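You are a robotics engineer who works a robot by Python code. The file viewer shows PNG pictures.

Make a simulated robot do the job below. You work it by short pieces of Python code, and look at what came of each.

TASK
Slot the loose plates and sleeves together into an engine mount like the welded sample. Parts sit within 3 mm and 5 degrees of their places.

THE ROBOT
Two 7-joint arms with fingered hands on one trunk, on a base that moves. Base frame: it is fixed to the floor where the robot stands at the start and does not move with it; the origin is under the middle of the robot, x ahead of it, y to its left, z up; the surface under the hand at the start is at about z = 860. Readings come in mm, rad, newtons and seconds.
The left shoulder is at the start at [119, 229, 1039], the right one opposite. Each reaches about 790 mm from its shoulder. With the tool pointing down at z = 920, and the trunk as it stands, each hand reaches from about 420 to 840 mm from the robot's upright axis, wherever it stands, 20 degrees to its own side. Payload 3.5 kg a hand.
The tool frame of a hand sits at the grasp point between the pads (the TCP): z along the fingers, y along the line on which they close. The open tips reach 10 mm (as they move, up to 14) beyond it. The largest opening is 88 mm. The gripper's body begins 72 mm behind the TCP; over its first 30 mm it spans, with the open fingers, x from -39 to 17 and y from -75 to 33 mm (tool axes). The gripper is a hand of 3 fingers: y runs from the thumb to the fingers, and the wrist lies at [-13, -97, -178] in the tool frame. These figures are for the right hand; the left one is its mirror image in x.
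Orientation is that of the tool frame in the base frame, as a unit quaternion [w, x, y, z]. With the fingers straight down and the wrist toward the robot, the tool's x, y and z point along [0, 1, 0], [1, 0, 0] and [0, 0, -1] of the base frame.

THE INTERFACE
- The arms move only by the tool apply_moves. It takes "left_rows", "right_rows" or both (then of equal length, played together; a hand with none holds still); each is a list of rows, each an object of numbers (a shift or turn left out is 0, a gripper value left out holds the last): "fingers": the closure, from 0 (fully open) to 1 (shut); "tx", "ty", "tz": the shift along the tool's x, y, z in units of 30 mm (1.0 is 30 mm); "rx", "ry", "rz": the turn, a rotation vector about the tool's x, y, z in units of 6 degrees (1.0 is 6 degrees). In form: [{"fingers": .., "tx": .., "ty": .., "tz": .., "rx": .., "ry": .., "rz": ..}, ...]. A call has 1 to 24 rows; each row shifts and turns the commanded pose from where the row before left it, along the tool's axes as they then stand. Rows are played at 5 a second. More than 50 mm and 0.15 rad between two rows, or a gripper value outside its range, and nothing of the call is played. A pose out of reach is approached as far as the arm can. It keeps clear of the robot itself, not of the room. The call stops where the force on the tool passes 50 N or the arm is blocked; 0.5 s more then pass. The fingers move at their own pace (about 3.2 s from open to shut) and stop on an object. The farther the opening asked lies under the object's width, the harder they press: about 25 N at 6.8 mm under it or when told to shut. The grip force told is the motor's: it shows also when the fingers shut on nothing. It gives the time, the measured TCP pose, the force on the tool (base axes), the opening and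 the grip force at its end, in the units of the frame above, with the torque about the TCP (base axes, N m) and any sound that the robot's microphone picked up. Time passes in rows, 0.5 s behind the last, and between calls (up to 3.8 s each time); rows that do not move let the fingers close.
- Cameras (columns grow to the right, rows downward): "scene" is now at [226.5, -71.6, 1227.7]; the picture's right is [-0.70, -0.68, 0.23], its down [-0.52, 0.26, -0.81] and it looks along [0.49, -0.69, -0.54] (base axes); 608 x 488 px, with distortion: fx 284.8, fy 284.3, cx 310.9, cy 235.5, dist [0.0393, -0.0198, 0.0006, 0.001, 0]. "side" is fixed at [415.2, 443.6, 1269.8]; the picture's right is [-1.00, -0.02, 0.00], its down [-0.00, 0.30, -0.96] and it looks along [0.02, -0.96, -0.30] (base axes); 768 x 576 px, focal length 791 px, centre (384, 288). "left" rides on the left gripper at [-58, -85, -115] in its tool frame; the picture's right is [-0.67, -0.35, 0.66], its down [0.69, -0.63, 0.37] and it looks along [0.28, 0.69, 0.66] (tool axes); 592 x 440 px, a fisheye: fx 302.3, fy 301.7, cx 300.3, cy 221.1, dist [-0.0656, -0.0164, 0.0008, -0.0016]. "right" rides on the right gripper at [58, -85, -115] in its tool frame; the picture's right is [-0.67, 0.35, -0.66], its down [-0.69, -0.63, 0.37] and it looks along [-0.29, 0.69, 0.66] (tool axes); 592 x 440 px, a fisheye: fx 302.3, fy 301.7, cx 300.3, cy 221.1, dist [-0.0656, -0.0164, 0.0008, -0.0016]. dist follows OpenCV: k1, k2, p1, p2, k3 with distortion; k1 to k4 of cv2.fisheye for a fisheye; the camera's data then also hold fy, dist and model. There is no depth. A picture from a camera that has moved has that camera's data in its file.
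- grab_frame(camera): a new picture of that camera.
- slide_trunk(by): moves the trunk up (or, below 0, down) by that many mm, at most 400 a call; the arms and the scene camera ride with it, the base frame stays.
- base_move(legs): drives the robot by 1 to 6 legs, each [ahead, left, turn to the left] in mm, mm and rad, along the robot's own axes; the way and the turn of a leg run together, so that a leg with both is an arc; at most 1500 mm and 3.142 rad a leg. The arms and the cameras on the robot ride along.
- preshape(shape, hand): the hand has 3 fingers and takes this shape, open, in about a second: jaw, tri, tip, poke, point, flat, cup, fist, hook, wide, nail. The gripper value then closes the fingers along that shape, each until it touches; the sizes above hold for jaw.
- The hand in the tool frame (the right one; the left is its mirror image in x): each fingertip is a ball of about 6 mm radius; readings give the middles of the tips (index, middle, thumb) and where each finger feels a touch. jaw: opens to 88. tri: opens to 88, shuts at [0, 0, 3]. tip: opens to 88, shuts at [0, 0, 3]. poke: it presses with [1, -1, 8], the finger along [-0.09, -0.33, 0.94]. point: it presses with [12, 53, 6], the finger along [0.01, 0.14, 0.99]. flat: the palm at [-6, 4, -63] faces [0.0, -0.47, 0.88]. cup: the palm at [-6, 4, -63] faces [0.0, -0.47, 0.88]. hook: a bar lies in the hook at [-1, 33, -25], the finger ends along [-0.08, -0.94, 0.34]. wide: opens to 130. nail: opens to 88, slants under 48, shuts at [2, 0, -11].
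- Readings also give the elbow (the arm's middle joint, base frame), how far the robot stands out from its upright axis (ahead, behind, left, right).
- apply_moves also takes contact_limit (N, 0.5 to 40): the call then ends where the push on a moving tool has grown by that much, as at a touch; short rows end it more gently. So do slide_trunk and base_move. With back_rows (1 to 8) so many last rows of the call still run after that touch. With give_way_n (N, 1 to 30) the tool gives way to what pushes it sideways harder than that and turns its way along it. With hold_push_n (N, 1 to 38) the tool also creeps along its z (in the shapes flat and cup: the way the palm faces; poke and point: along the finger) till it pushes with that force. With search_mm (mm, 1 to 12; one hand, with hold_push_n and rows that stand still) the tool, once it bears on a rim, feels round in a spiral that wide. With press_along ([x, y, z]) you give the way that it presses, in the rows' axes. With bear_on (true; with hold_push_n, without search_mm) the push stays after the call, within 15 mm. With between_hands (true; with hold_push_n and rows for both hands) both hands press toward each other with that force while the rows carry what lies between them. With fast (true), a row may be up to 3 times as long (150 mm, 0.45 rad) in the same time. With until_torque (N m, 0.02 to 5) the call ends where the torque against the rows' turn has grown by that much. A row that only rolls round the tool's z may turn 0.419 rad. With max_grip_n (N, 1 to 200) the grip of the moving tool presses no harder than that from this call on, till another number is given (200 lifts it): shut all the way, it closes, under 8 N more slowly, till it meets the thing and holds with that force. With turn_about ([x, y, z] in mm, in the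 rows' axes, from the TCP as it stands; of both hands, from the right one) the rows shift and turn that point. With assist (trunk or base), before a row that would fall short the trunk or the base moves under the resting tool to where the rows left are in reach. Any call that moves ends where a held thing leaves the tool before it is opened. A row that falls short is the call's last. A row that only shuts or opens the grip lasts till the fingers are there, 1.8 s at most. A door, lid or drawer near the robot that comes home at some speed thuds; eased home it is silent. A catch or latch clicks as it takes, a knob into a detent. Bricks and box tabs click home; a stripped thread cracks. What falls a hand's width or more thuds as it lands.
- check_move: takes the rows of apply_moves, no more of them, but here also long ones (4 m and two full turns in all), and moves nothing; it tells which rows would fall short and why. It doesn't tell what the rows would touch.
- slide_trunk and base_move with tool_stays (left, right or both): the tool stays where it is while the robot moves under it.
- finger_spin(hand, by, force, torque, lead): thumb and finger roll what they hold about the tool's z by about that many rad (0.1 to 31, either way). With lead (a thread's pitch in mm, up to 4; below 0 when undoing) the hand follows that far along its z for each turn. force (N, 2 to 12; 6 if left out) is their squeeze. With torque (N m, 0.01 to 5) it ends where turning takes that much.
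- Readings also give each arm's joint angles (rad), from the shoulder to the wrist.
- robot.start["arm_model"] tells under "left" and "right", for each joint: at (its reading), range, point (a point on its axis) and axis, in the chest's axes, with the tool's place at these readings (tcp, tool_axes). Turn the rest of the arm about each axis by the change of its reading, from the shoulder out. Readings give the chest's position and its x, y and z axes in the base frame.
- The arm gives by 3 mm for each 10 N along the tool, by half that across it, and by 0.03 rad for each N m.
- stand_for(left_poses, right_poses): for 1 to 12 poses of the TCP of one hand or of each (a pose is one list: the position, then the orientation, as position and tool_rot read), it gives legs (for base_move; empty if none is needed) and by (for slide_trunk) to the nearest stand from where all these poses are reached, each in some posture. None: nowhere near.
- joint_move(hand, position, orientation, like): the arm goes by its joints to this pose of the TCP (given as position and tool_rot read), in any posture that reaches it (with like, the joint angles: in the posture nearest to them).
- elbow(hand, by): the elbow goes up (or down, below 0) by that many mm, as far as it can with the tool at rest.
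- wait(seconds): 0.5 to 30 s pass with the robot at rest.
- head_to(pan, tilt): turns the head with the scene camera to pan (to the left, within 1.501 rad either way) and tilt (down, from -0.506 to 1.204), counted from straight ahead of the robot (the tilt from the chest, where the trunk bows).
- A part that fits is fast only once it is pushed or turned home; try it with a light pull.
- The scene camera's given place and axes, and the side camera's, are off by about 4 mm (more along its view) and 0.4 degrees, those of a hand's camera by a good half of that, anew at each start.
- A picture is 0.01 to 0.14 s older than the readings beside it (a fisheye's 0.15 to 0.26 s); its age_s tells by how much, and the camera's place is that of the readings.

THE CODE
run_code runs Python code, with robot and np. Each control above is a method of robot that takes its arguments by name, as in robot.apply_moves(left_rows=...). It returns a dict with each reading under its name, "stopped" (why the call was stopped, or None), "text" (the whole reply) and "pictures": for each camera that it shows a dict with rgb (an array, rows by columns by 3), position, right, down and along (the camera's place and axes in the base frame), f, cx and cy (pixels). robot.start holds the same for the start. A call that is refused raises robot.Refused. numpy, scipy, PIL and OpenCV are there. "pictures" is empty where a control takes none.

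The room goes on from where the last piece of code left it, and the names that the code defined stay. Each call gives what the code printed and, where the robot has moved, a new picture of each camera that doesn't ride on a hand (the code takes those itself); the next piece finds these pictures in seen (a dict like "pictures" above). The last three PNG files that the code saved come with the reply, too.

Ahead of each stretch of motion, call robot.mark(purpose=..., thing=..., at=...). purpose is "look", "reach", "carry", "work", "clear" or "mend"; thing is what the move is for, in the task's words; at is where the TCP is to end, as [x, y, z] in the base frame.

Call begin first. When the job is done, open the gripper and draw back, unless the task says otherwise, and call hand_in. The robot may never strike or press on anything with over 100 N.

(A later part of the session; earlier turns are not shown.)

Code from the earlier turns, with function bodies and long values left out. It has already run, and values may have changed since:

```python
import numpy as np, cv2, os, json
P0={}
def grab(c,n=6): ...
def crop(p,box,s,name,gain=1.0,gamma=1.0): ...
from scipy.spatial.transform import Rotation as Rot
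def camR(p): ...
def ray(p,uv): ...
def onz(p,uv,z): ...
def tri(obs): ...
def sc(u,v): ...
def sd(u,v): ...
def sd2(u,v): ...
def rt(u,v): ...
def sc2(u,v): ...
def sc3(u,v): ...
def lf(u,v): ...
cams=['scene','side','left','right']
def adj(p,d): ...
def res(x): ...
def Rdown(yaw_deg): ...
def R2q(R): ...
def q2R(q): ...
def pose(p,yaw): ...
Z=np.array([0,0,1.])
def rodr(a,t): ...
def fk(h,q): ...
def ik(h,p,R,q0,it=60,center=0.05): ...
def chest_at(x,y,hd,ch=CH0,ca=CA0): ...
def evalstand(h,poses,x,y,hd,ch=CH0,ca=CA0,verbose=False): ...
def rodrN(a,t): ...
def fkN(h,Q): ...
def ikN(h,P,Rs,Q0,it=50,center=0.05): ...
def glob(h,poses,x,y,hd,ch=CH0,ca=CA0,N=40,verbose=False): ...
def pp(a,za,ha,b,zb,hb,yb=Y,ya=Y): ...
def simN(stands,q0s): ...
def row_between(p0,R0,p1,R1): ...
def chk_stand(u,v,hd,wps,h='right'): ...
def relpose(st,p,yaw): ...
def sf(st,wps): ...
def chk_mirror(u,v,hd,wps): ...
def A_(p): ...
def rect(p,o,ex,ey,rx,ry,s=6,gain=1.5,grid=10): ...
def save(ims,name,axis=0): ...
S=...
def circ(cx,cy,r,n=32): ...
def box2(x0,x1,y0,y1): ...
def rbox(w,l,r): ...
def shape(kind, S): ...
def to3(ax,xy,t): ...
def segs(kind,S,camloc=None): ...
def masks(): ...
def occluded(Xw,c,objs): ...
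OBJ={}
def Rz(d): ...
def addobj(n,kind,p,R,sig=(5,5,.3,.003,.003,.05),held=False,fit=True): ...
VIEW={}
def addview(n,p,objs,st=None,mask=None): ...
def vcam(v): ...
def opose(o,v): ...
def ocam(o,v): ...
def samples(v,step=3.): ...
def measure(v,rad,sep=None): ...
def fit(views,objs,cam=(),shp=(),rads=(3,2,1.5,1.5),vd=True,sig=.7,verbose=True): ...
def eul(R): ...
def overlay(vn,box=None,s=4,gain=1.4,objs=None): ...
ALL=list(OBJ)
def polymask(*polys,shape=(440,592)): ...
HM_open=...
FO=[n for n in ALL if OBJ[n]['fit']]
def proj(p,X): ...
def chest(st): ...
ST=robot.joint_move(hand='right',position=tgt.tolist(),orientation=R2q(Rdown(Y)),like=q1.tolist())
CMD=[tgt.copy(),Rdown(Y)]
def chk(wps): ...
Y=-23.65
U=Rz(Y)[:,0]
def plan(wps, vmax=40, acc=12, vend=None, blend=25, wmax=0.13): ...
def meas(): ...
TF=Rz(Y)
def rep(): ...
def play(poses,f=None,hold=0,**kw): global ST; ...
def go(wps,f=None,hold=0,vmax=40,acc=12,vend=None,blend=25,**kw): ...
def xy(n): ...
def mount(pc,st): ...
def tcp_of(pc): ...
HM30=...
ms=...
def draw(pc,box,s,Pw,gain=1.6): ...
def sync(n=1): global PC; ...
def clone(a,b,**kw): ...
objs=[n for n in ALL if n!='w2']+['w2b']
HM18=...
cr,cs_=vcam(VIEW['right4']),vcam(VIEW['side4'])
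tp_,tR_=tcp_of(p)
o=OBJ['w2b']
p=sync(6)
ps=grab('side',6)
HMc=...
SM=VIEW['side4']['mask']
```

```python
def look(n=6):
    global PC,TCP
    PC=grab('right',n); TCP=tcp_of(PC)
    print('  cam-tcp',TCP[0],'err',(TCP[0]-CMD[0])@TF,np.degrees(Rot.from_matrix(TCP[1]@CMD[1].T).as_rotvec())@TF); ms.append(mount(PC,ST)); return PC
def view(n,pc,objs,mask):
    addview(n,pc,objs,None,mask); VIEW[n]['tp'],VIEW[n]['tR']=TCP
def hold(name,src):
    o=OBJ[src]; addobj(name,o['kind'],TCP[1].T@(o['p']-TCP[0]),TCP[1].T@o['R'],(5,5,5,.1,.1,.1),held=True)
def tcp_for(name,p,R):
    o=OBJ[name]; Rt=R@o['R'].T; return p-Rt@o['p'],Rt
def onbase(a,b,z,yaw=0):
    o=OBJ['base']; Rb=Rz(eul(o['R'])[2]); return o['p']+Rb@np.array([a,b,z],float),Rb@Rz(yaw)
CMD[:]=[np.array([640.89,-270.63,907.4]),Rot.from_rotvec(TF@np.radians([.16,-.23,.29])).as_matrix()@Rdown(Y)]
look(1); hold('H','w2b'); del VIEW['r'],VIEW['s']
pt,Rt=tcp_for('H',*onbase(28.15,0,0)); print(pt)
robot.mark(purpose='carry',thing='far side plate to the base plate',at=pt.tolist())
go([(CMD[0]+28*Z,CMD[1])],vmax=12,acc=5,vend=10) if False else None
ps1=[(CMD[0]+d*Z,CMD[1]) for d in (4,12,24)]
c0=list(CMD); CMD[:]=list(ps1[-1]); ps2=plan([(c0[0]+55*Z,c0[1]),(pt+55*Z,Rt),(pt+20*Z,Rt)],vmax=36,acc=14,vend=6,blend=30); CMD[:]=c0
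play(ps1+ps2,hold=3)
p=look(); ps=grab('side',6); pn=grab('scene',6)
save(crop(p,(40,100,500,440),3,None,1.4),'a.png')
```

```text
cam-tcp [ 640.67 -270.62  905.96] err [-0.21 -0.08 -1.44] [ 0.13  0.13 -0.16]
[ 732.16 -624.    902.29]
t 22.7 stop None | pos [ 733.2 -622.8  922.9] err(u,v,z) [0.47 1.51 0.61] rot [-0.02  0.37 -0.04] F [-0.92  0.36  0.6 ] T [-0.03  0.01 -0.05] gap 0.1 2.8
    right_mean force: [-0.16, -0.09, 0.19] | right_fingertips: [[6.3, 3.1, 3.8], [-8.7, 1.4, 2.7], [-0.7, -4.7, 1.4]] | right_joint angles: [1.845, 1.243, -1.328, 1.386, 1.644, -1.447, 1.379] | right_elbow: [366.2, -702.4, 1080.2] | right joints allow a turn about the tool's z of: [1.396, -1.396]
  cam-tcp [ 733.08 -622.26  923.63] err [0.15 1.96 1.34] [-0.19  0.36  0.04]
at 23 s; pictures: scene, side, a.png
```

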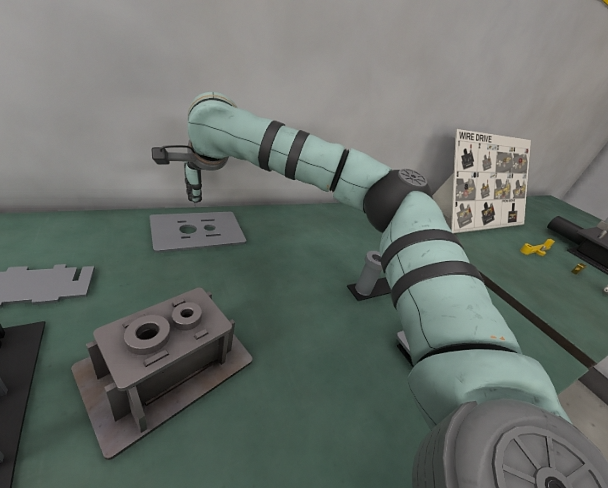

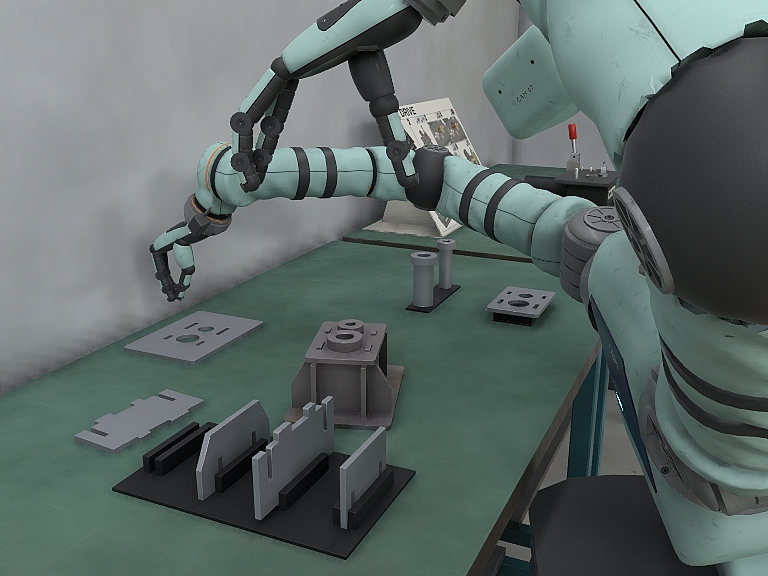

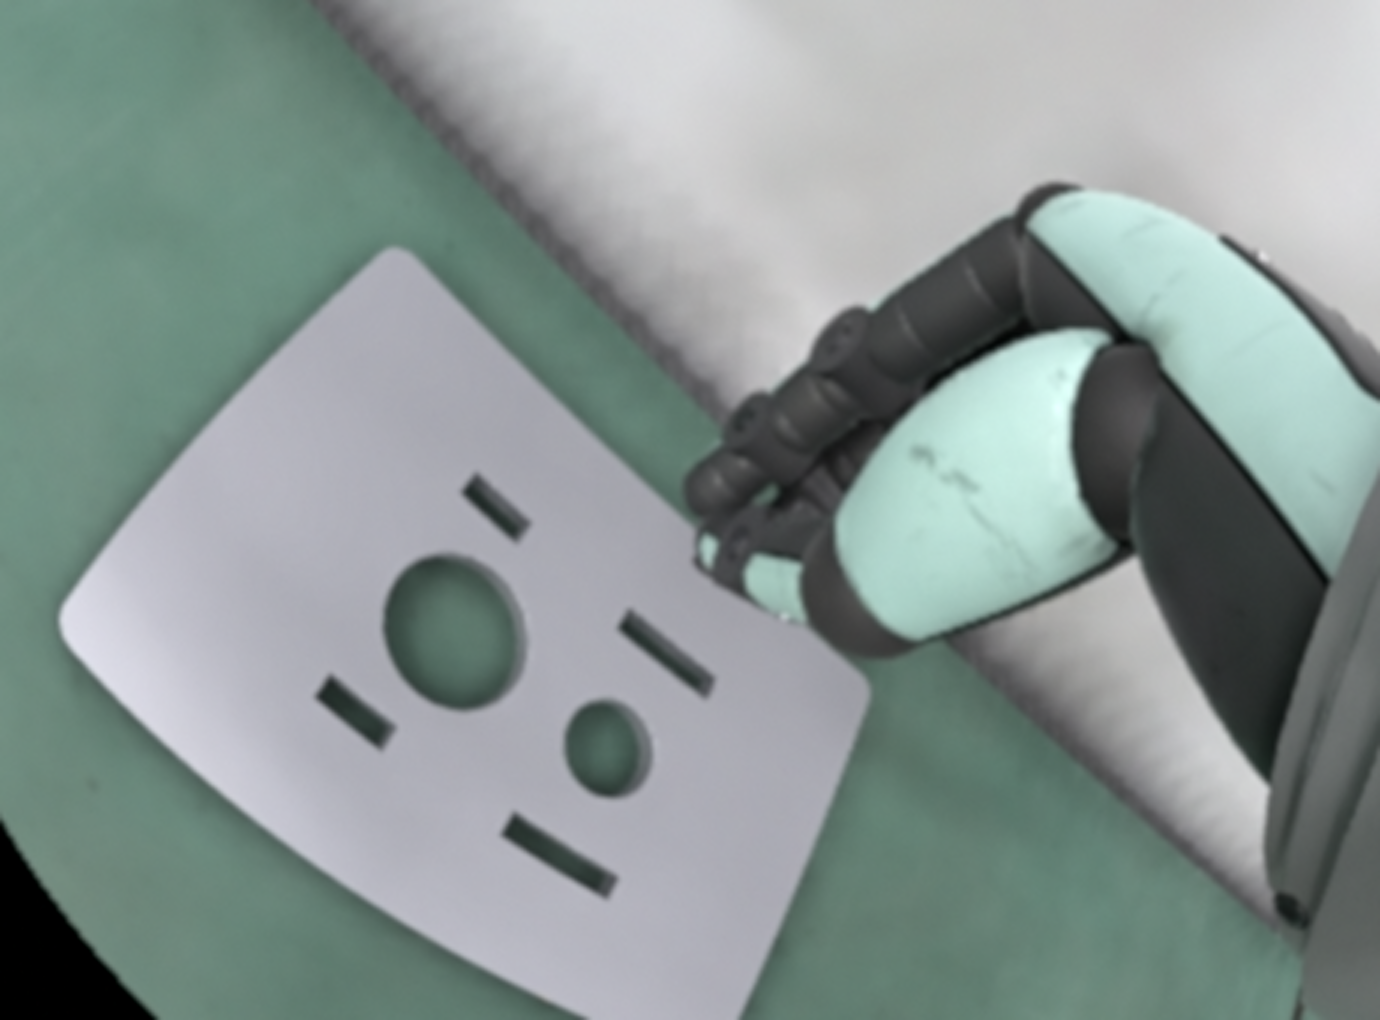

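```python
print(ST['text'])
HM0=polymask([(263,255),(285,225),(315,195),(385,152),(460,170),(592,170),(592,440),(440,440),(415,292),(335,323),(300,312),(268,292)])
STAT=[n for n in ALL if n!='w2']
c_=onz(A_(ps),[(75,437),(113,449),(205,401),(166,390)],866); print(c_,c_@TF)
cen=c_.mean(0)-3*Z; bdir=(c_[0]+c_[1]-c_[2]-c_[3]); bdir/=np.linalg.norm(bdir); zdir=np.cross(bdir,Z)
Rf=np.c_[np.cross(bdir,zdir),bdir,zdir]; addobj('wf','wall',cen-30*zdir,Rf,(5,5,.5,.003,.003,.1))
view('right5',p,STAT+['wf'],HM0); view('side5',ps,['wf','r1'],None); view('scene5',pn,['wf','base','Stop','Sbase','Sbig','Ssmall','Sw1','Sw2','Sg','Sp'],None)
pl5=grab('left',6); view('left5',pl5,STAT+['wf'],None)
fit(['right5','side5','scene5','left5'],['wf'],rads=(4,3,2))
fit(list(VIEW),FO+['wf'],cams,shp=list(S),rads=(2,1.5,1.5))
print(OBJ['wf']['p']@TF, TF.T@OBJ['wf']['R'])
save([overlay('side5',(60,375,230,480),6),crop(ps,(60,375,230,480),6,None,1.6)],'a.png'); save(overlay('right5',s=4,objs=['base']),'b.png'); save(crop(pl5,(380,10,592,310),4,None,1.5),'c.png')
```

```text
time_s: 22.7
left_position: [460.3, -69.5, 1185.3]
left_tool_rot: [0.0, 0.706, 0.708, -0.001]
left_wrist_force: [0.0, -0.6, 0.1]
left_mean force: [-0.11, -0.23, 0.09]
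left_ft_torque: [0.0, -0.02, -0.03]
left_finger_gap: 87.8
left_grip_force: 0.1
left_shape: jaw
left_fingertips: [[-4.4, 49.2, 2.4], [9.2, 49.6, 3.2], [-1.1, -50.4, 1.2]]
left_joint angles: [2.972, 1.506, -1.573, 1.986, -1.972, 2.225, -2.772]
left_elbow: [293.7, 185.3, 1227.6]
right_position: [733.2, -622.8, 922.9]
right_tool_rot: [0.005, 0.834, 0.551, 0.004]
right_wrist_force: [-0.7, 0.7, 0.6]
right_mean force: [-0.16, -0.09, 0.19]
right_ft_torque: [-0.02, 0.02, -0.05]
right_finger_gap: 0.1
right_grip_force: 2.8
right_shape: jaw
right_fingertips: [[6.3, 3.1, 3.8], [-8.7, 1.4, 2.7], [-0.7, -4.7, 1.4]]
right_joint angles: [1.845, 1.243, -1.328, 1.386, 1.644, -1.447, 1.379]
right_elbow: [366.2, -702.4, 1080.2]
right joints allow a turn about the tool's z of: [1.396, -1.396]
trunk travel left (down, up): [-106.0, 349.0]
robot x, y, heading: [51.1, -246.5, -0.081]
stands out: [742.0, 250.0, 513.0, 501.0]
chest position: [122.5, -249.3, 1015.4]
chest axes: [[0.9451, -0.0758, -0.3179], [0.08, 0.9968, 0.0002], [0.3169, -0.0256, 0.9481]]
head pan, tilt: [-0.829, 0.365]
[[ 759.22 -306.36  866.  ]
 [ 710.04 -281.62  866.  ]
 [ 641.8  -396.22  866.  ]
 [ 695.8  -425.4   866.  ]] [[ 818.35   23.93  866.  ]
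 [ 763.38   26.86  866.  ]
 [ 746.84 -105.48  866.  ]
 [ 808.01 -110.55  866.  ]]
view right5 [-0.04  1.44  1.41] [ 0.2  -0.04 -0.01] {'base': (430, 0.1)}
view side5 [ 0. -0.  0.] [-0. -0.  0.] {'wf': (155, 0.13)}
view scene5 [ 0.27  0.37 -0.08] [ 0.03  0.03 -0.05] {'wf': (83, 0.21), 'base': (156, 0.11), 'Stop': (143, 0.08), 'Sbase': (151, 0.11), 'Sbig': (84, 0.17), 'Ssmall': (67, 0.15)}
view left5 [-0.21  0.44 -0.47] [ 0.02 -0.09 -0.05] {'w1': (43, 0.11), 'gus': (36, 0.13), 'plain': (37, 0.11), 'base': (15, 0.14), 'Stop': (9, 0.06), 'Sbig': (17, 0.18), 'Sbase': (4, 0.08), 'wf': (15, 0.08)}
obj wf [ 676.32 -339.73  862.78] [-13.13  89.87 -42.35] +- [0.22 0.32 0.2 ] [0.1  0.12 0.21]
cam scene [ 2.   2.9 -8.2] [ 0.18  0.09 -0.24] +- [1.13 0.9  0.99]
cam side [-1.87 -0.46  3.92] [0.29 0.2  0.08] +- [1.36 0.86 1.53]
cam left [ 1.25 -0.63  0.99] [ 0.01 -0.07  0.01] +- [1.13 1.02 1.17]
cam right [-0.83  0.96 -0.36] [-0.04 -0.08 -0.  ] +- [0.73 0.88 0.79]
view scene0 [0.07 0.01 0.27] [ 0.03 -0.03 -0.05] {'w1': (66, 0.11), 'w2': (29, 0.14), 'gus': (41, 0.16), 'plain': (64, 0.11), 'base': (29, 0.06), 'top': (84, 0.11), 'big': (55, 0.13), 'small': (37, 0.18), 'Stop': (43, 0.12), 'Sbig': (49, 0.08), 'Ssmall': (39, 0.12), 'Sbase': (16, 0.21)}
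view side0 [-0. -0. -0.] [ 0.  0. -0.] {'w1': (149, 0.13), 'w2': (164, 0.14), 'gus': (110, 0.09), 'plain': (96, 0.06), 'base': (212, 0.09), 'top': (118, 0.11), 'big': (68, 0.17), 'small': (53, 0.23), 'Stop': (73, 0.24), 'Sbig': (67, 0.18), 'Ssmall': (42, 0.29), 'Sbase': (45, 0.19)}
view left0 [-0.83  2.08 -0.89] [0.09 0.07 0.04] {'w1': (44, 0.11), 'w2': (19, 0.11), 'gus': (35, 0.15), 'plain': (37, 0.05), 'base': (15, 0.07), 'Stop': (9, 0.03), 'Sbig': (13, 0.07), 'Sbase': (3, 0.07)}
view right0 [1.62 1.04 0.12] [-0.12 -0.05 -0.03] {'w1': (32, 0.27), 'w2': (10, 0.15), 'gus': (8, 0.25), 'plain': (35, 0.23), 'big': (52, 0.17), 'small': (20, 0.11), 'Stop': (40, 0.18), 'Sbig': (44, 0.28), 'Ssmall': (40, 0.15), 'Sbase': (38, 0.11)}
view scene1 [ 0.05  0.14 -0.05] [ 0.03  0.01 -0.04] {'w2': (32, 0.15), 'gus': (2, 0.37), 'base': (152, 0.09), 'top': (139, 0.06), 'big': (100, 0.12), 'small': (84, 0.1), 'Stop': (142, 0.07), 'Sbig': (84, 0.15), 'Ssmall': (67, 0.11), 'Sbase': (155, 0.1)}
view right1 [ 0.12 -0.    0.32] [-0.02 -0.03  0.14] {'w1': (1, 0.37), 'w2': (2, 0.41), 'gus': (2, 0.73), 'base': (52, 0.1), 'top': (92, 0.1), 'big': (19, 0.22), 'small': (70, 0.12), 'Stop': (26, 0.04), 'Sbig': (38, 0.27), 'Ssmall': (41, 0.21), 'Sbase': (8, 0.14)}
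view left1 [ 0.28 -0.51  0.37] [-0.05 -0.05  0.01] {'w1': (43, 0.1), 'w2': (17, 0.13), 'gus': (35, 0.16), 'plain': (37, 0.09), 'base': (14, 0.32), 'Stop': (9, 0.08), 'Sbig': (19, 0.25), 'Sbase': (3, 0.07)}
view right2 [-0.05 -0.27 -0.33] [-0.09  0.03  0.03] {'w2': (53, 0.11), 'gus': (36, 0.2), 'base': (51, 0.1), 'Stop': (94, 0.1), 'Sbig': (43, 0.11), 'Ssmall': (37, 0.07), 'Sbase': (67, 0.05)}
view right3 [-0.24 -0.42 -0.38] [-0.01 -0.03 -0.13] {'w1': (4, 0.48), 'w2': (130, 0.12), 'gus': (135, 0.14), 'base': (7, 0.11), 'Sbase': (37, 0.17)}
view right5 [-0.08  0.65  0.37] [ 0.14 -0.02 -0.03] {'base': (427, 0.08)}
view side5 [0. 0. 0.] [ 0. -0.  0.] {'wf': (155, 0.1)}
view scene5 [ 0.14  0.18 -0.06] [ 0.01  0.04 -0.02] {'wf': (83, 0.17), 'base': (154, 0.09), 'Stop': (143, 0.09), 'Sbase': (151, 0.11), 'Sbig': (84, 0.14), 'Ssmall': (68, 0.12)}
view left5 [-0.09  0.23 -0.25] [ 0.01 -0.06 -0.02] {'w1': (44, 0.13), 'gus': (35, 0.11), 'plain': (37, 0.07), 'base': (15, 0.07), 'Stop': (9, 0.06), 'Sbig': (17, 0.19), 'Sbase': (3, 0.07), 'wf': (15, 0.07)}
obj w1 [ 511.4  -217.01  869.19] [  0.05  -0.21 -23.63] +- [0.95 0.96 0.39] [0.2  0.18 0.12]
obj w2 [ 639.49 -272.93  869.35] [  0.16  -0.34 -23.53] +- [0.96 0.93 0.35] [0.16 0.17 0.12]
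obj gus [ 575.32 -245.04  863.8 ] [  0.01   0.05 -23.54] +- [0.95 0.95 0.43] [0.28 0.2  0.12]
obj plain [ 447.34 -188.99  863.89] [  0.04  -0.29 -23.6 ] +- [0.97 1.01 0.5 ] [0.41 0.31 0.19]
obj base [ 705.74 -614.7   866.27] [  0.01  -0.01 -23.59] +- [0.99 0.92 0.37] [0.05 0.05 0.14]
obj top [ 224.83 -735.34  881.12] [ -0.    0.  -23.6] +- [1.01 1.07 0.48] [0.05 0.06 0.23]
obj big [ 377.93 -757.47  946.  ] [-0.09 -0.07  0.  ] +- [1.   1.11 0.48] [0.25 0.21 0.01]
obj small [ 338.12 -849.15  945.8 ] [-0.05  0.   -0.  ] +- [1.04 1.23 0.57] [0.26 0.22 0.01]
obj Stop [ 476.49 -427.44  931.76] [-0.01 -0.01 -5.49] +- [0.9 0.9 0.3] [0.05 0.06 0.12]
obj Sbig [ 478.38 -407.57  943.2 ] [-0. -0.  0.] +- [0.9  0.89 0.31] [0.06 0.06 0.01]
obj Ssmall [ 474.32 -449.21  943.37] [-0. -0.  0.] +- [0.91 0.89 0.32] [0.06 0.06 0.01]
obj Sbase [ 476.68 -427.42  865.6 ] [ 0.01  0.01 -5.44] +- [0.92 0.9  0.31] [0.05 0.06 0.09]
obj wf [ 676.34 -339.7   863.04] [-14.83  89.89 -43.96] +- [0.98 0.98 0.34] [0.11 0.14 0.24]
{'t': 6.08, 'wl': 67.63, 'wh': 59.79, 'hs': 49.87, 'hw': 3.22, 'hd': 29.87, 'ta0': 12.25, 'ta1': 33.77, 'tb0': -31.92, 'tb1': -18.08, 'th': 9.0, 'ba0': 20.0, 'ba1': 35.97, 'bb0': -38.05, 'bb1': -9.93, 'bh': 5.55, 'cw': 40.78, 'ch': 59.06, 'cs': 28.12, 'csw': 3.32, 'cd': 30.26, 'gw': 56.69, 'gh': 29.98, 'gt': 39.68, 'tl': 59.82, 'tw': 39.93, 'sa': 28.04, 'sw': 3.14, 'tsa0': 11.99, 'tsa1': 34.59, 'tsb0': -32.5, 'tsb1': -17.46, 'hb': 20.04, 'hsm': -21.9, 'rb': 16.23, 'rs': 11.06, 'bl': 84.9, 'bw': 59.98, 'bsa0': 19.5, 'bsa1': 36.5, 'bsb0': -38.18, 'bsb1': -9.5, 'bsw': 3.13, 'rbb': 16.22, 'rsb': 11.22, 'fb': 20.84, 'fs': 15.83, 'ob': 15.93, 'os': 10.9, 'ib': 10.26, 'is_': 6.27, 'fh': 10.78, 'sl': 70.48}
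[755.81 -39.86 863.04] [[ 0.   0.1  1. ]
 [-0.   1.  -0.1]
 [-1.  -0.   0. ]]
at 23 s; pictures: a.png, b.png, c.png
```

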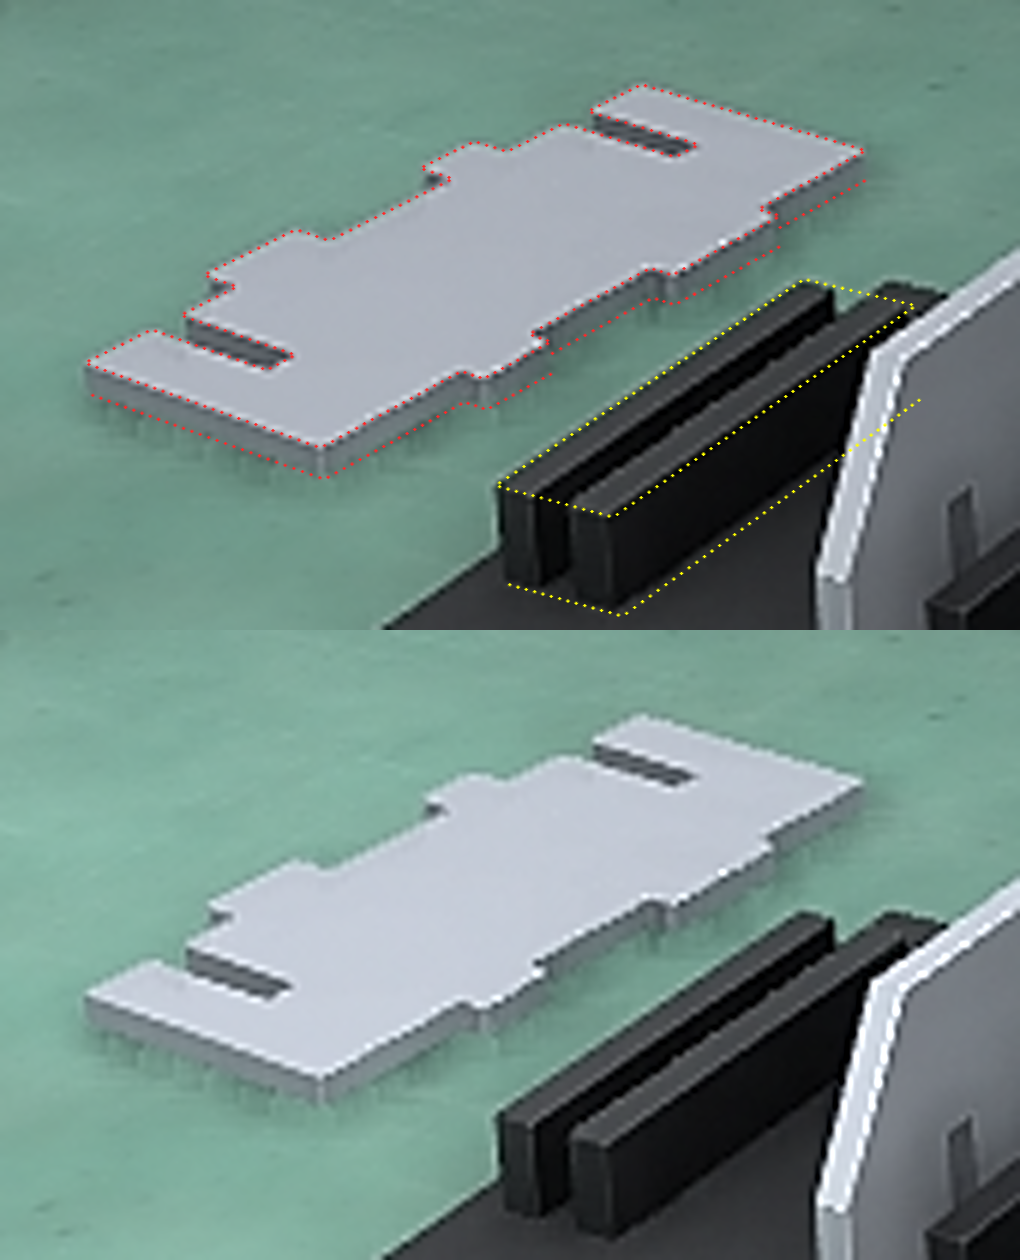

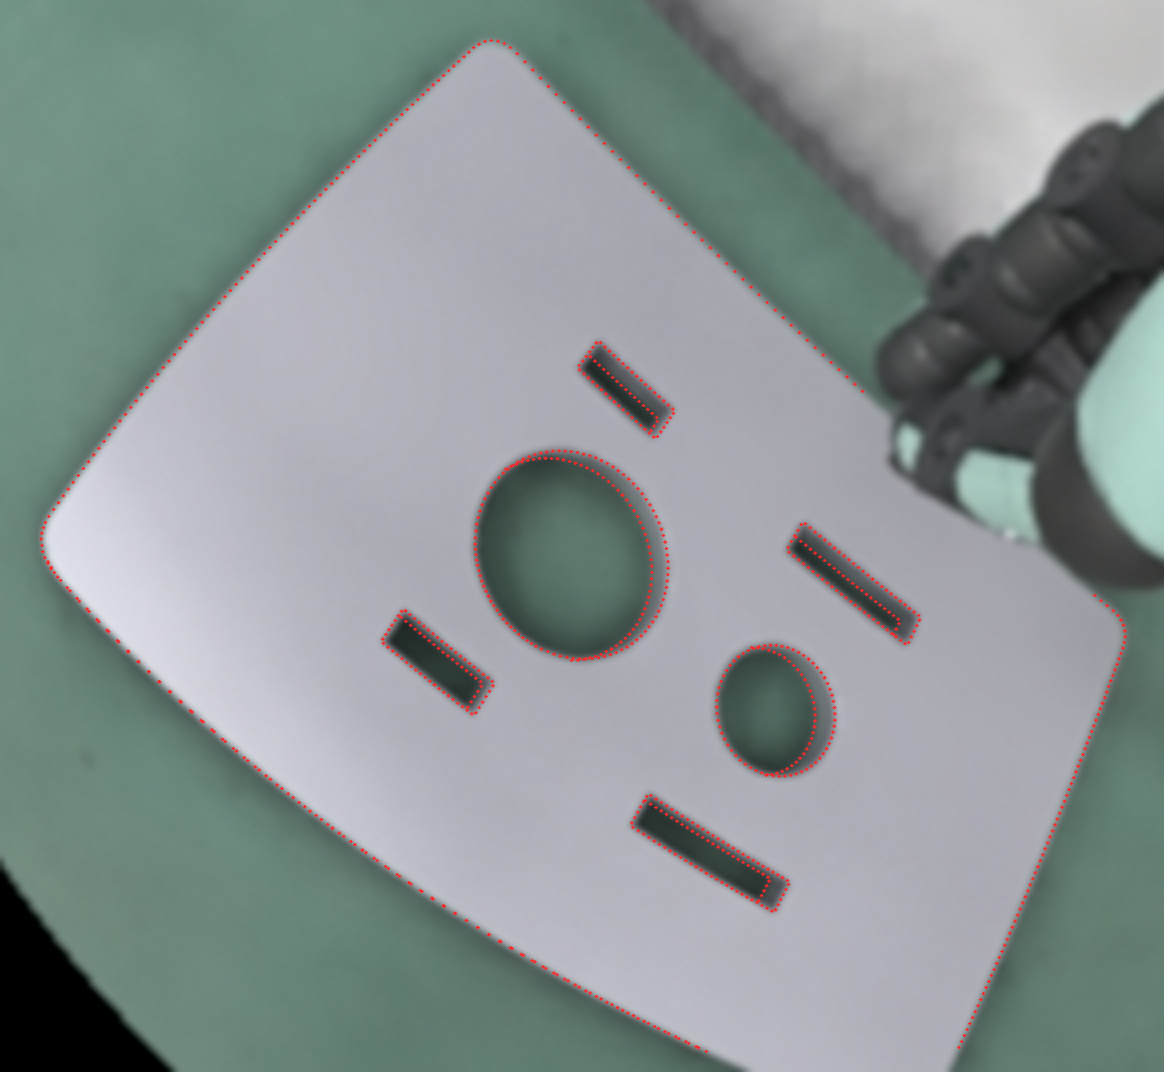

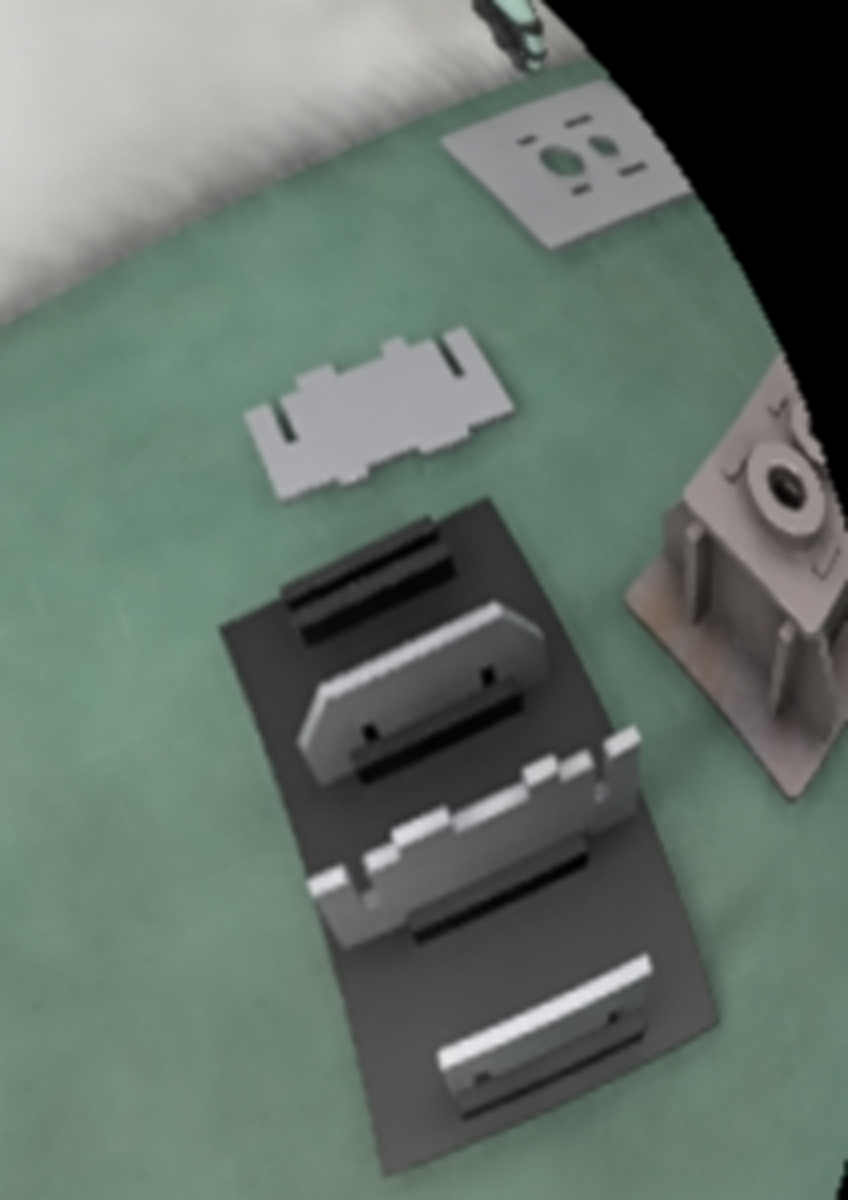

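```python
Y=-23.6; TF=Rz(Y); U=TF[:,0]; V=TF[:,1]
g1=xy('w1')+905*Z+1.0*V+0.5*U
robot.mark(purpose='reach',thing='second side plate in the rack',at=g1.tolist())
print(chk([(CMD[0]+65*Z-40*U+30*V,Y),(g1+80*Z,Y),(g1,Y)]))
go([(CMD[0]+65*Z-60*U+50*V,Y),(g1+85*Z,Y),(g1+48*Z,Y)],f=0.58,vend=6,blend=35,hold=2)
p=look()
view('r',p,STAT+['wf'],HM30|HM_open); fit(['r'],[],rads=(3,2,1.5))
save(overlay('r',(0,0,592,440),2),'a.png')
```

```text
every row is in reach
t 27.2 stop None | pos [ 511.6 -215.4  952.7] err(u,v,z) [-0.96  0.56 -0.3 ] rot [-0.1   0.06  0.03] F [-0.21  0.23 -0.2 ] T [ 0.03 -0.02  0.02] gap 36.8 0.0
    right_mean force: [-0.16, 0.15, 0.07] | right_fingertips: [[5.6, 23.4, 2.5], [-8.8, 25.0, 4.4], [0.0, -24.9, 2.6]] | right_joint angles: [2.51, 0.522, -1.583, 1.847, 2.211, -1.915, 2.751] | right_elbow: [406.5, -467.3, 1210.1] | right joints allow a turn about the tool's z of: [0.698, -2.793]
  cam-tcp [ 511.64 -215.12  953.58] err [-1.03  0.83  0.58] [-0.02  0.03  0.06]
view r [-0.22  0.59  0.09] [-0.01 -0.13  0.05] {'w1': (87, 0.23), 'gus': (74, 0.47), 'plain': (102, 0.09), 'Stop': (42, 0.26), 'Sbig': (11, 0.17), 'Sbase': (62, 0.43), 'wf': (43, 0.21)}
at 27 s; pictures: scene, side, a.png
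```

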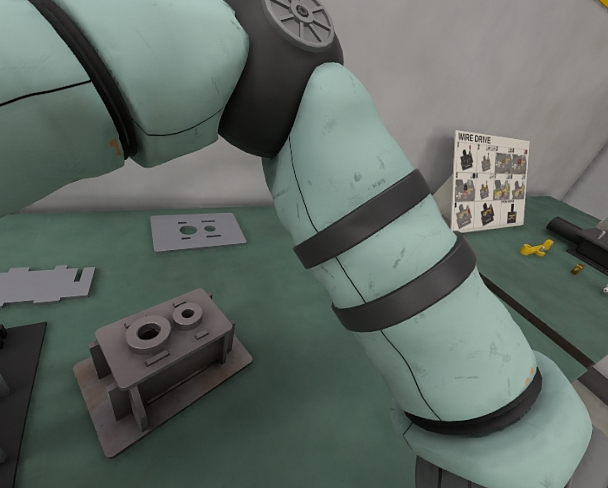

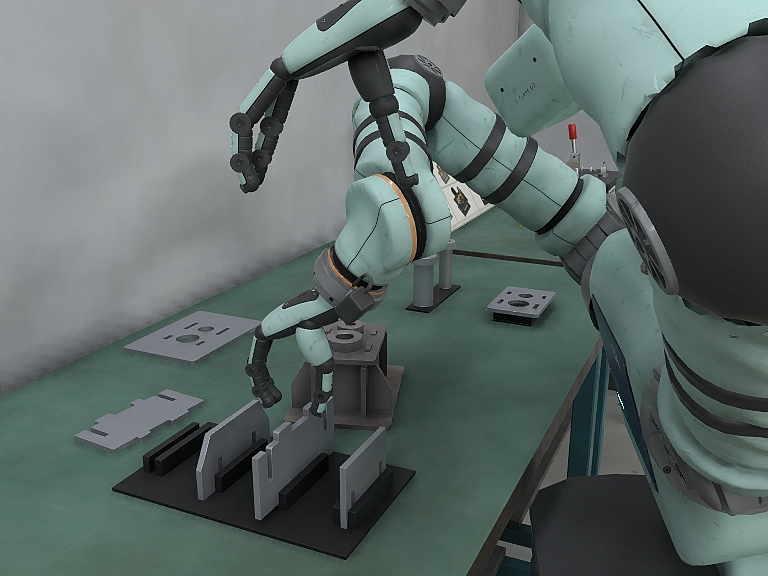

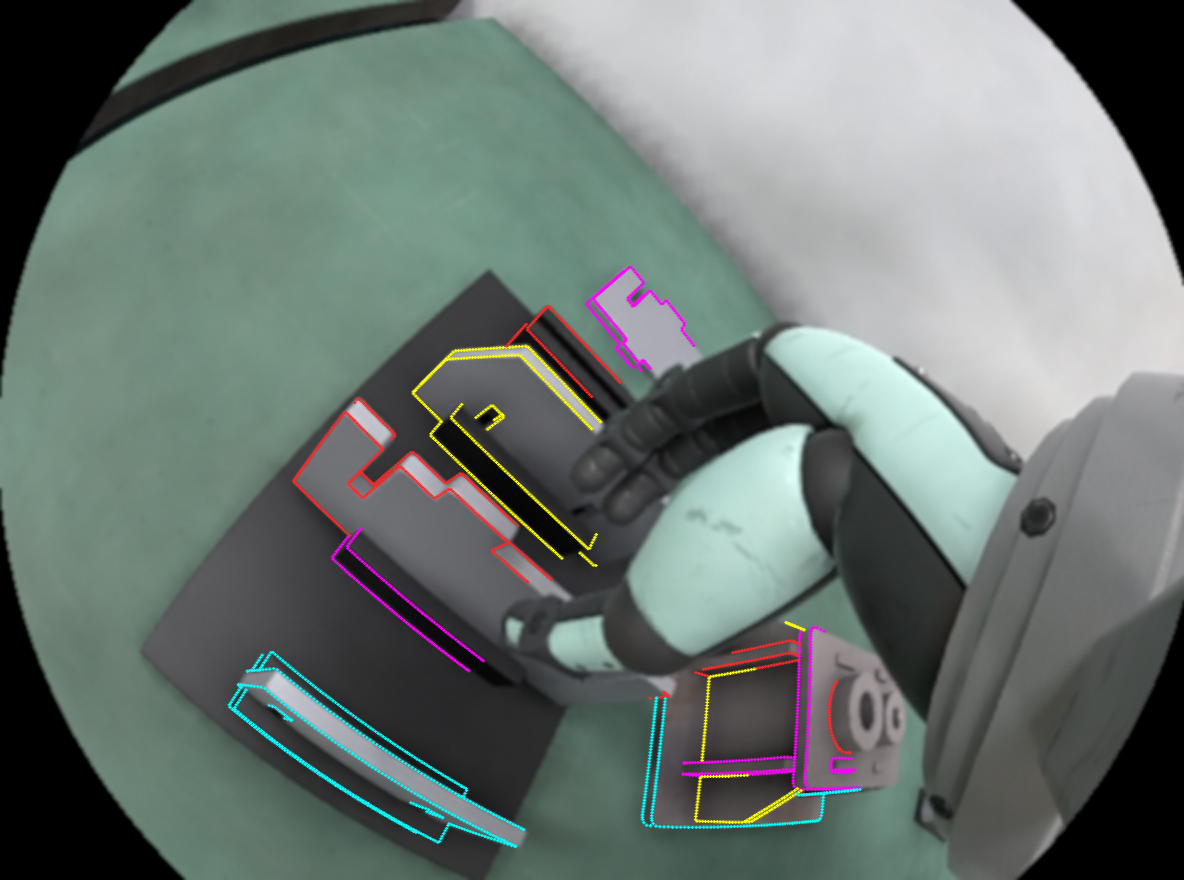

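```python
VIEW['right6']=VIEW.pop('r')
go([(g1,Y)],vmax=10,acc=4,vend=3,hold=2)
look(1)
play([],f=1.0,hold=10,max_grip_n=12)
p=look(); ps=grab('side',6)
clone('w1','w1b',sig=(5,5,2,.1,.05,.05)); STAT=[n for n in STAT if n!='w1']
view('r',p,STAT+['w1b'],HMc); fit(['r'],['w1b'],rads=(6,4,3,2,1.5))
hold('H','w1b'); print(OBJ['H']['p'],eul(Rdown(0)@OBJ['H']['R']))
save(crop(p,(200,190,400,340),6,None,2.2),'a.png'); save(crop(ps,(240,340,350,470),8,None,2),'b.png')
```

```text
t 29.2 stop None | pos [ 511.2 -217.2  906.3] err(u,v,z) [-0.6  -1.25  1.3 ] rot [-0.06 -0.1   0.03] F [-0.45  0.02  0.3 ] T [0.03 0.01 0.  ] gap 36.8 0.1
    right_mean force: [-0.2, -0.12, 0.11] | right_fingertips: [[5.6, 23.4, 2.5], [-8.8, 25.0, 4.4], [0.0, -24.9, 2.6]] | right_joint angles: [2.431, 0.48, -1.625, 1.888, 2.098, -1.873, 2.817] | right_elbow: [421.0, -459.7, 1181.7] | right joints allow a turn about the tool's z of: [0.698, -2.967]
  cam-tcp [ 512.05 -217.01  906.35] err [ 0.09 -0.74  1.35] [-0.05 -0.07  0.1 ]
t 32.7 stop None | pos [ 513.3 -216.7  904.8] err(u,v,z) [ 1.12  0.05 -0.2 ] rot [-0.16 -0.03  0.03] F [ 0.3  -0.19 -0.2 ] T [-0.04 -0.01  0.05] gap 0.9 12.5
    right_mean force: [0.02, -0.28, -0.08] | right_fingertips: [[5.3, 4.6, 3.2], [-9.2, 3.8, 4.1], [0.5, -9.8, 2.1]] | right_touch: [[5.2, 0.8, 2.2], [-9.5, 0.1, 4.1], [-0.1, -5.8, 2.0]] | right_joint angles: [2.431, 0.48, -1.625, 1.89, 2.096, -1.873, 2.817] | right_elbow: [421.0, -459.7, 1181.7] | right joints allow a turn about the tool's z of: [0.698, -2.967]
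  cam-tcp [ 512.87 -215.89  904.32] err [ 0.4   0.62 -0.68] [-0.11 -0.07  0.14]
view r [0.55 0.38 0.45] [-0.03 -0.3   0.07] {'gus': (80, 0.54), 'plain': (101, 0.15), 'Sbase': (54, 0.38), 'w1b': (162, 0.24)}
obj w1b [ 511.6  -216.33  869.23] [  0.32  -0.44 -23.83] +- [0.16 0.18 0.27] [0.16 0.19 0.14]
[-0.85 -1.04 35.09] [ 0.43 -0.37 -0.37]
at 33 s; pictures: scene, side, a.png, b.png
```

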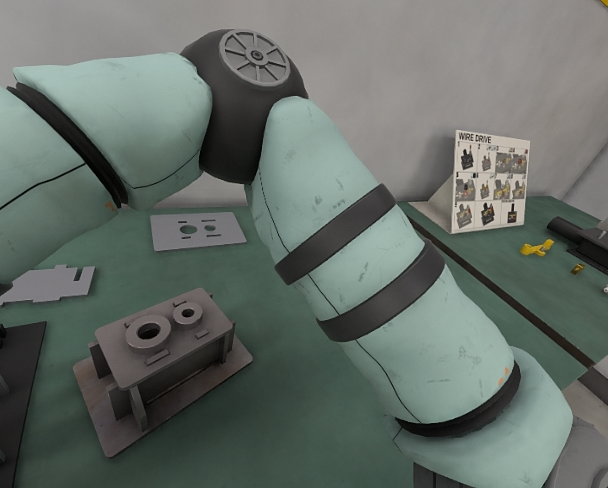

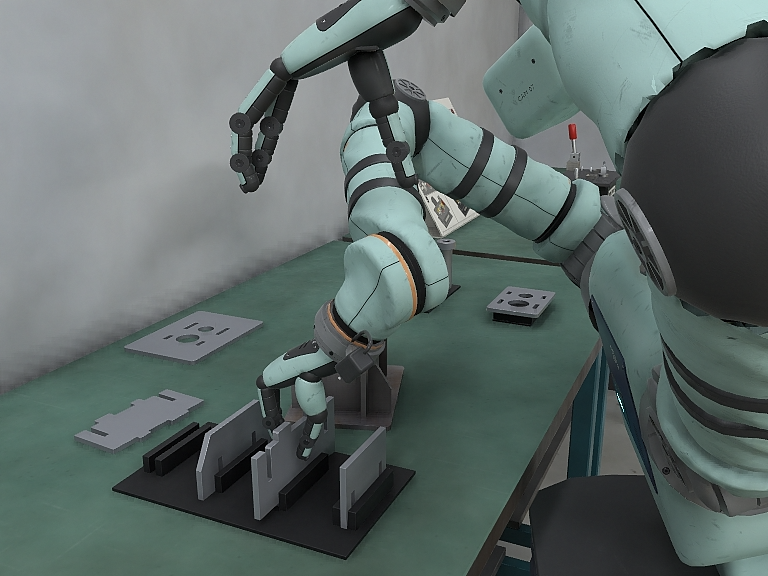

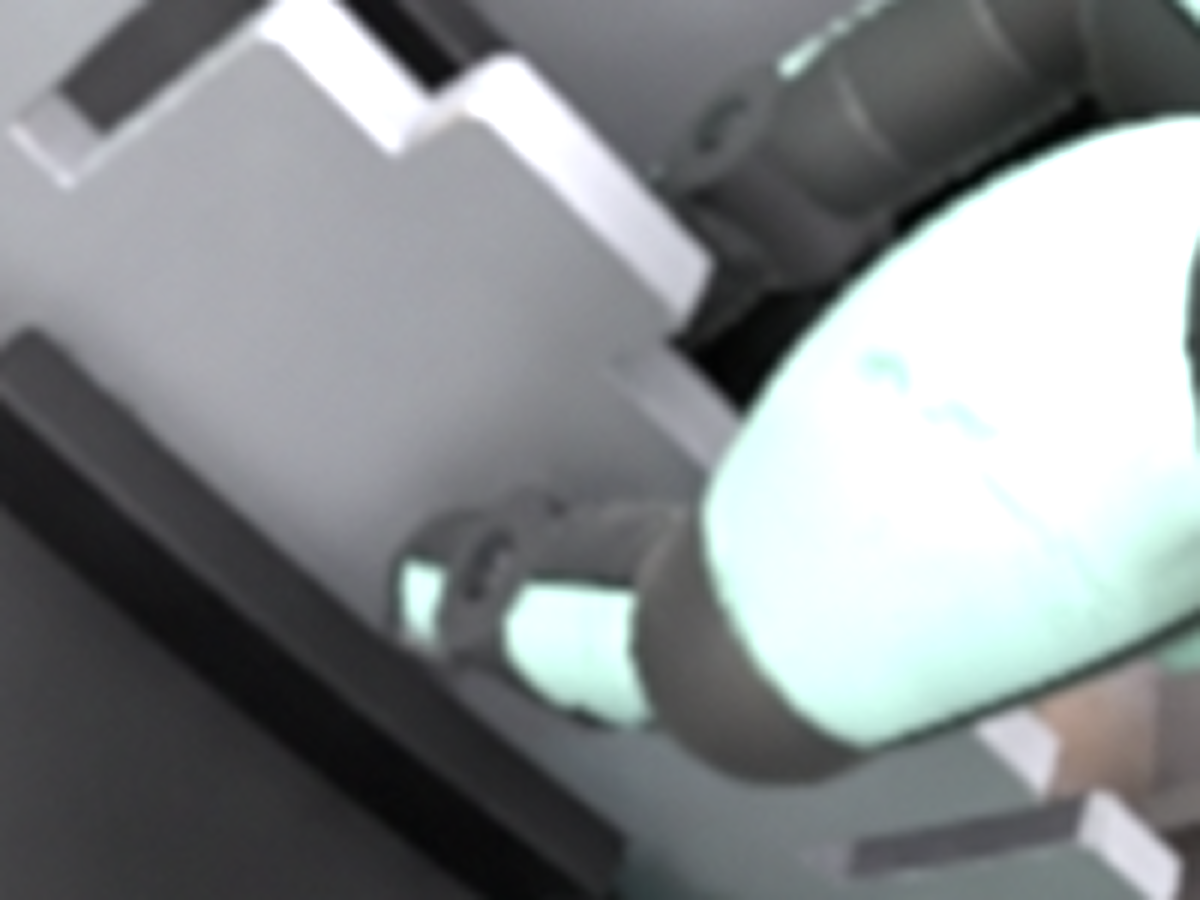

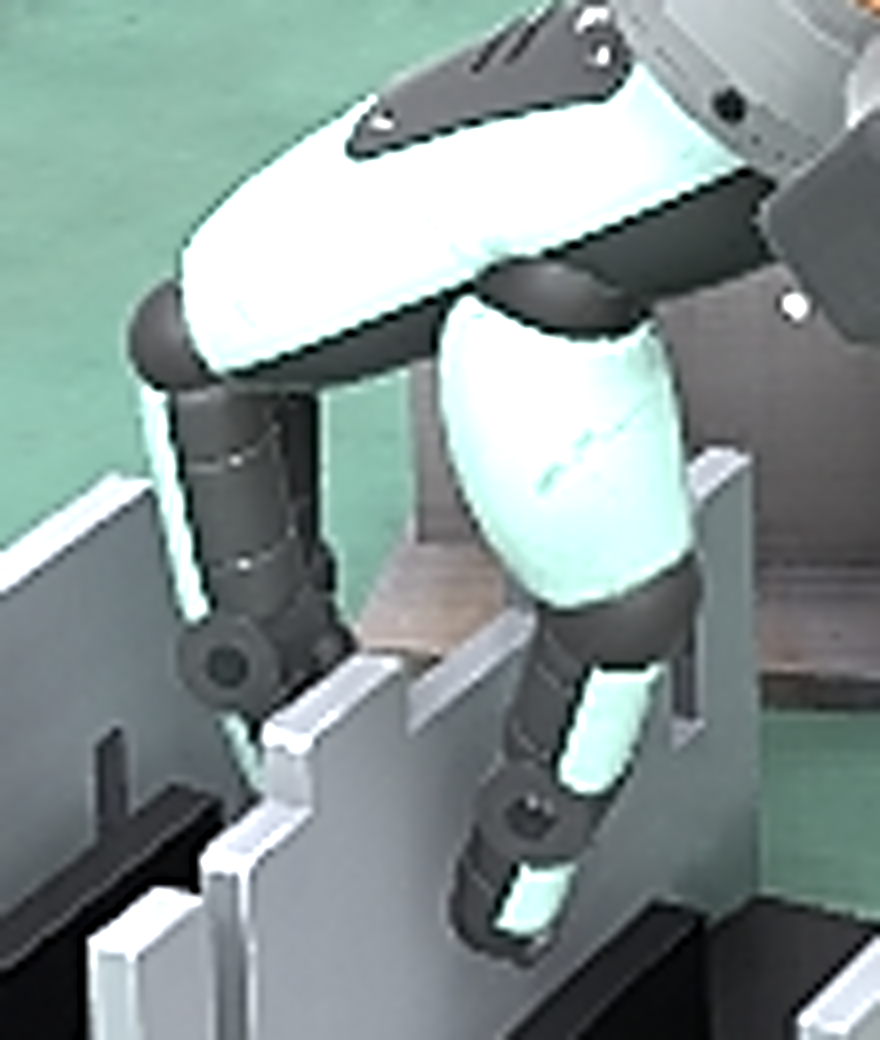

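```python
robot.mark(purpose='carry',thing='side plate to the base plate',at=[732,-624,901])
def infit(pc,mask=None,extra=(),rads=(6,4,3,2,1.5),name='H'):
    view('r',pc,[name]+list(extra),HMc if mask is None else mask); fit(['r'],[name],rads=rads,vd=False,verbose=False)
    o=OBJ[name]; o['p0']=o['p'].copy(); o['R0']=o['R'].copy()
    print('  in hand',o['p'],eul(Rdown(0)@o['R']))
infit(p,extra=['r0'])
play([(CMD[0]+d*Z,CMD[1]) for d in (2,5,8,9)],hold=2)
p=look(1); infit(p,extra=['r0'])
p=look(4); infit(p,extra=['r0'])
ps=grab('side',6)
d=np.abs(ps['f32']*P0['side']['f32'][500:,:100].mean()/ps['f32'][500:,:100].mean()-P0['side']['f32']); save(crop(dict(f32=d),(60,290,440,570),3,None,8),'b.png')
save(overlay('r',(40,120,460,440),3),'a.png')
```

```text
in hand [ 0.57 -1.8  35.51] [ 0.63 -0.16 -0.32]
t 34.0 stop None | pos [ 512.4 -217.   915.1] err(u,v,z) [ 0.41 -0.59  1.1 ] rot [-0.06 -0.1   0.03] F [ 0.61  0.6  -3.5 ] T [0.03 0.   0.05] gap 0.9 12.4
    right_mean force: [0.08, -0.12, -3.96] | right_fingertips: [[5.3, 4.6, 3.2], [-9.2, 3.8, 4.1], [0.5, -9.8, 2.1]] | right_touch: [[4.6, -0.1, 2.9], [-8.6, -0.2, 4.6], [0.8, -6.1, 1.5]] | right_joint angles: [2.45, 0.489, -1.618, 1.883, 2.121, -1.878, 2.805] | right_elbow: [416.8, -462.0, 1189.0] | right joints allow a turn about the tool's z of: [0.698, -2.967]
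  cam-tcp [ 512.14 -217.41  915.23] err [ 0.34 -1.07  1.23] [-0.1  -0.02  0.04]
  in hand [ 1.78 -1.62 35.72] [ 2.58 -0.68 -0.16]
  cam-tcp [ 512.14 -217.41  915.23] err [ 0.34 -1.07  1.23] [-0.1  -0.02  0.04]
  in hand [ 1.76 -1.6  35.72] [ 2.56 -0.68 -0.16]
at 34 s; pictures: scene, side, b.png, a.png
```

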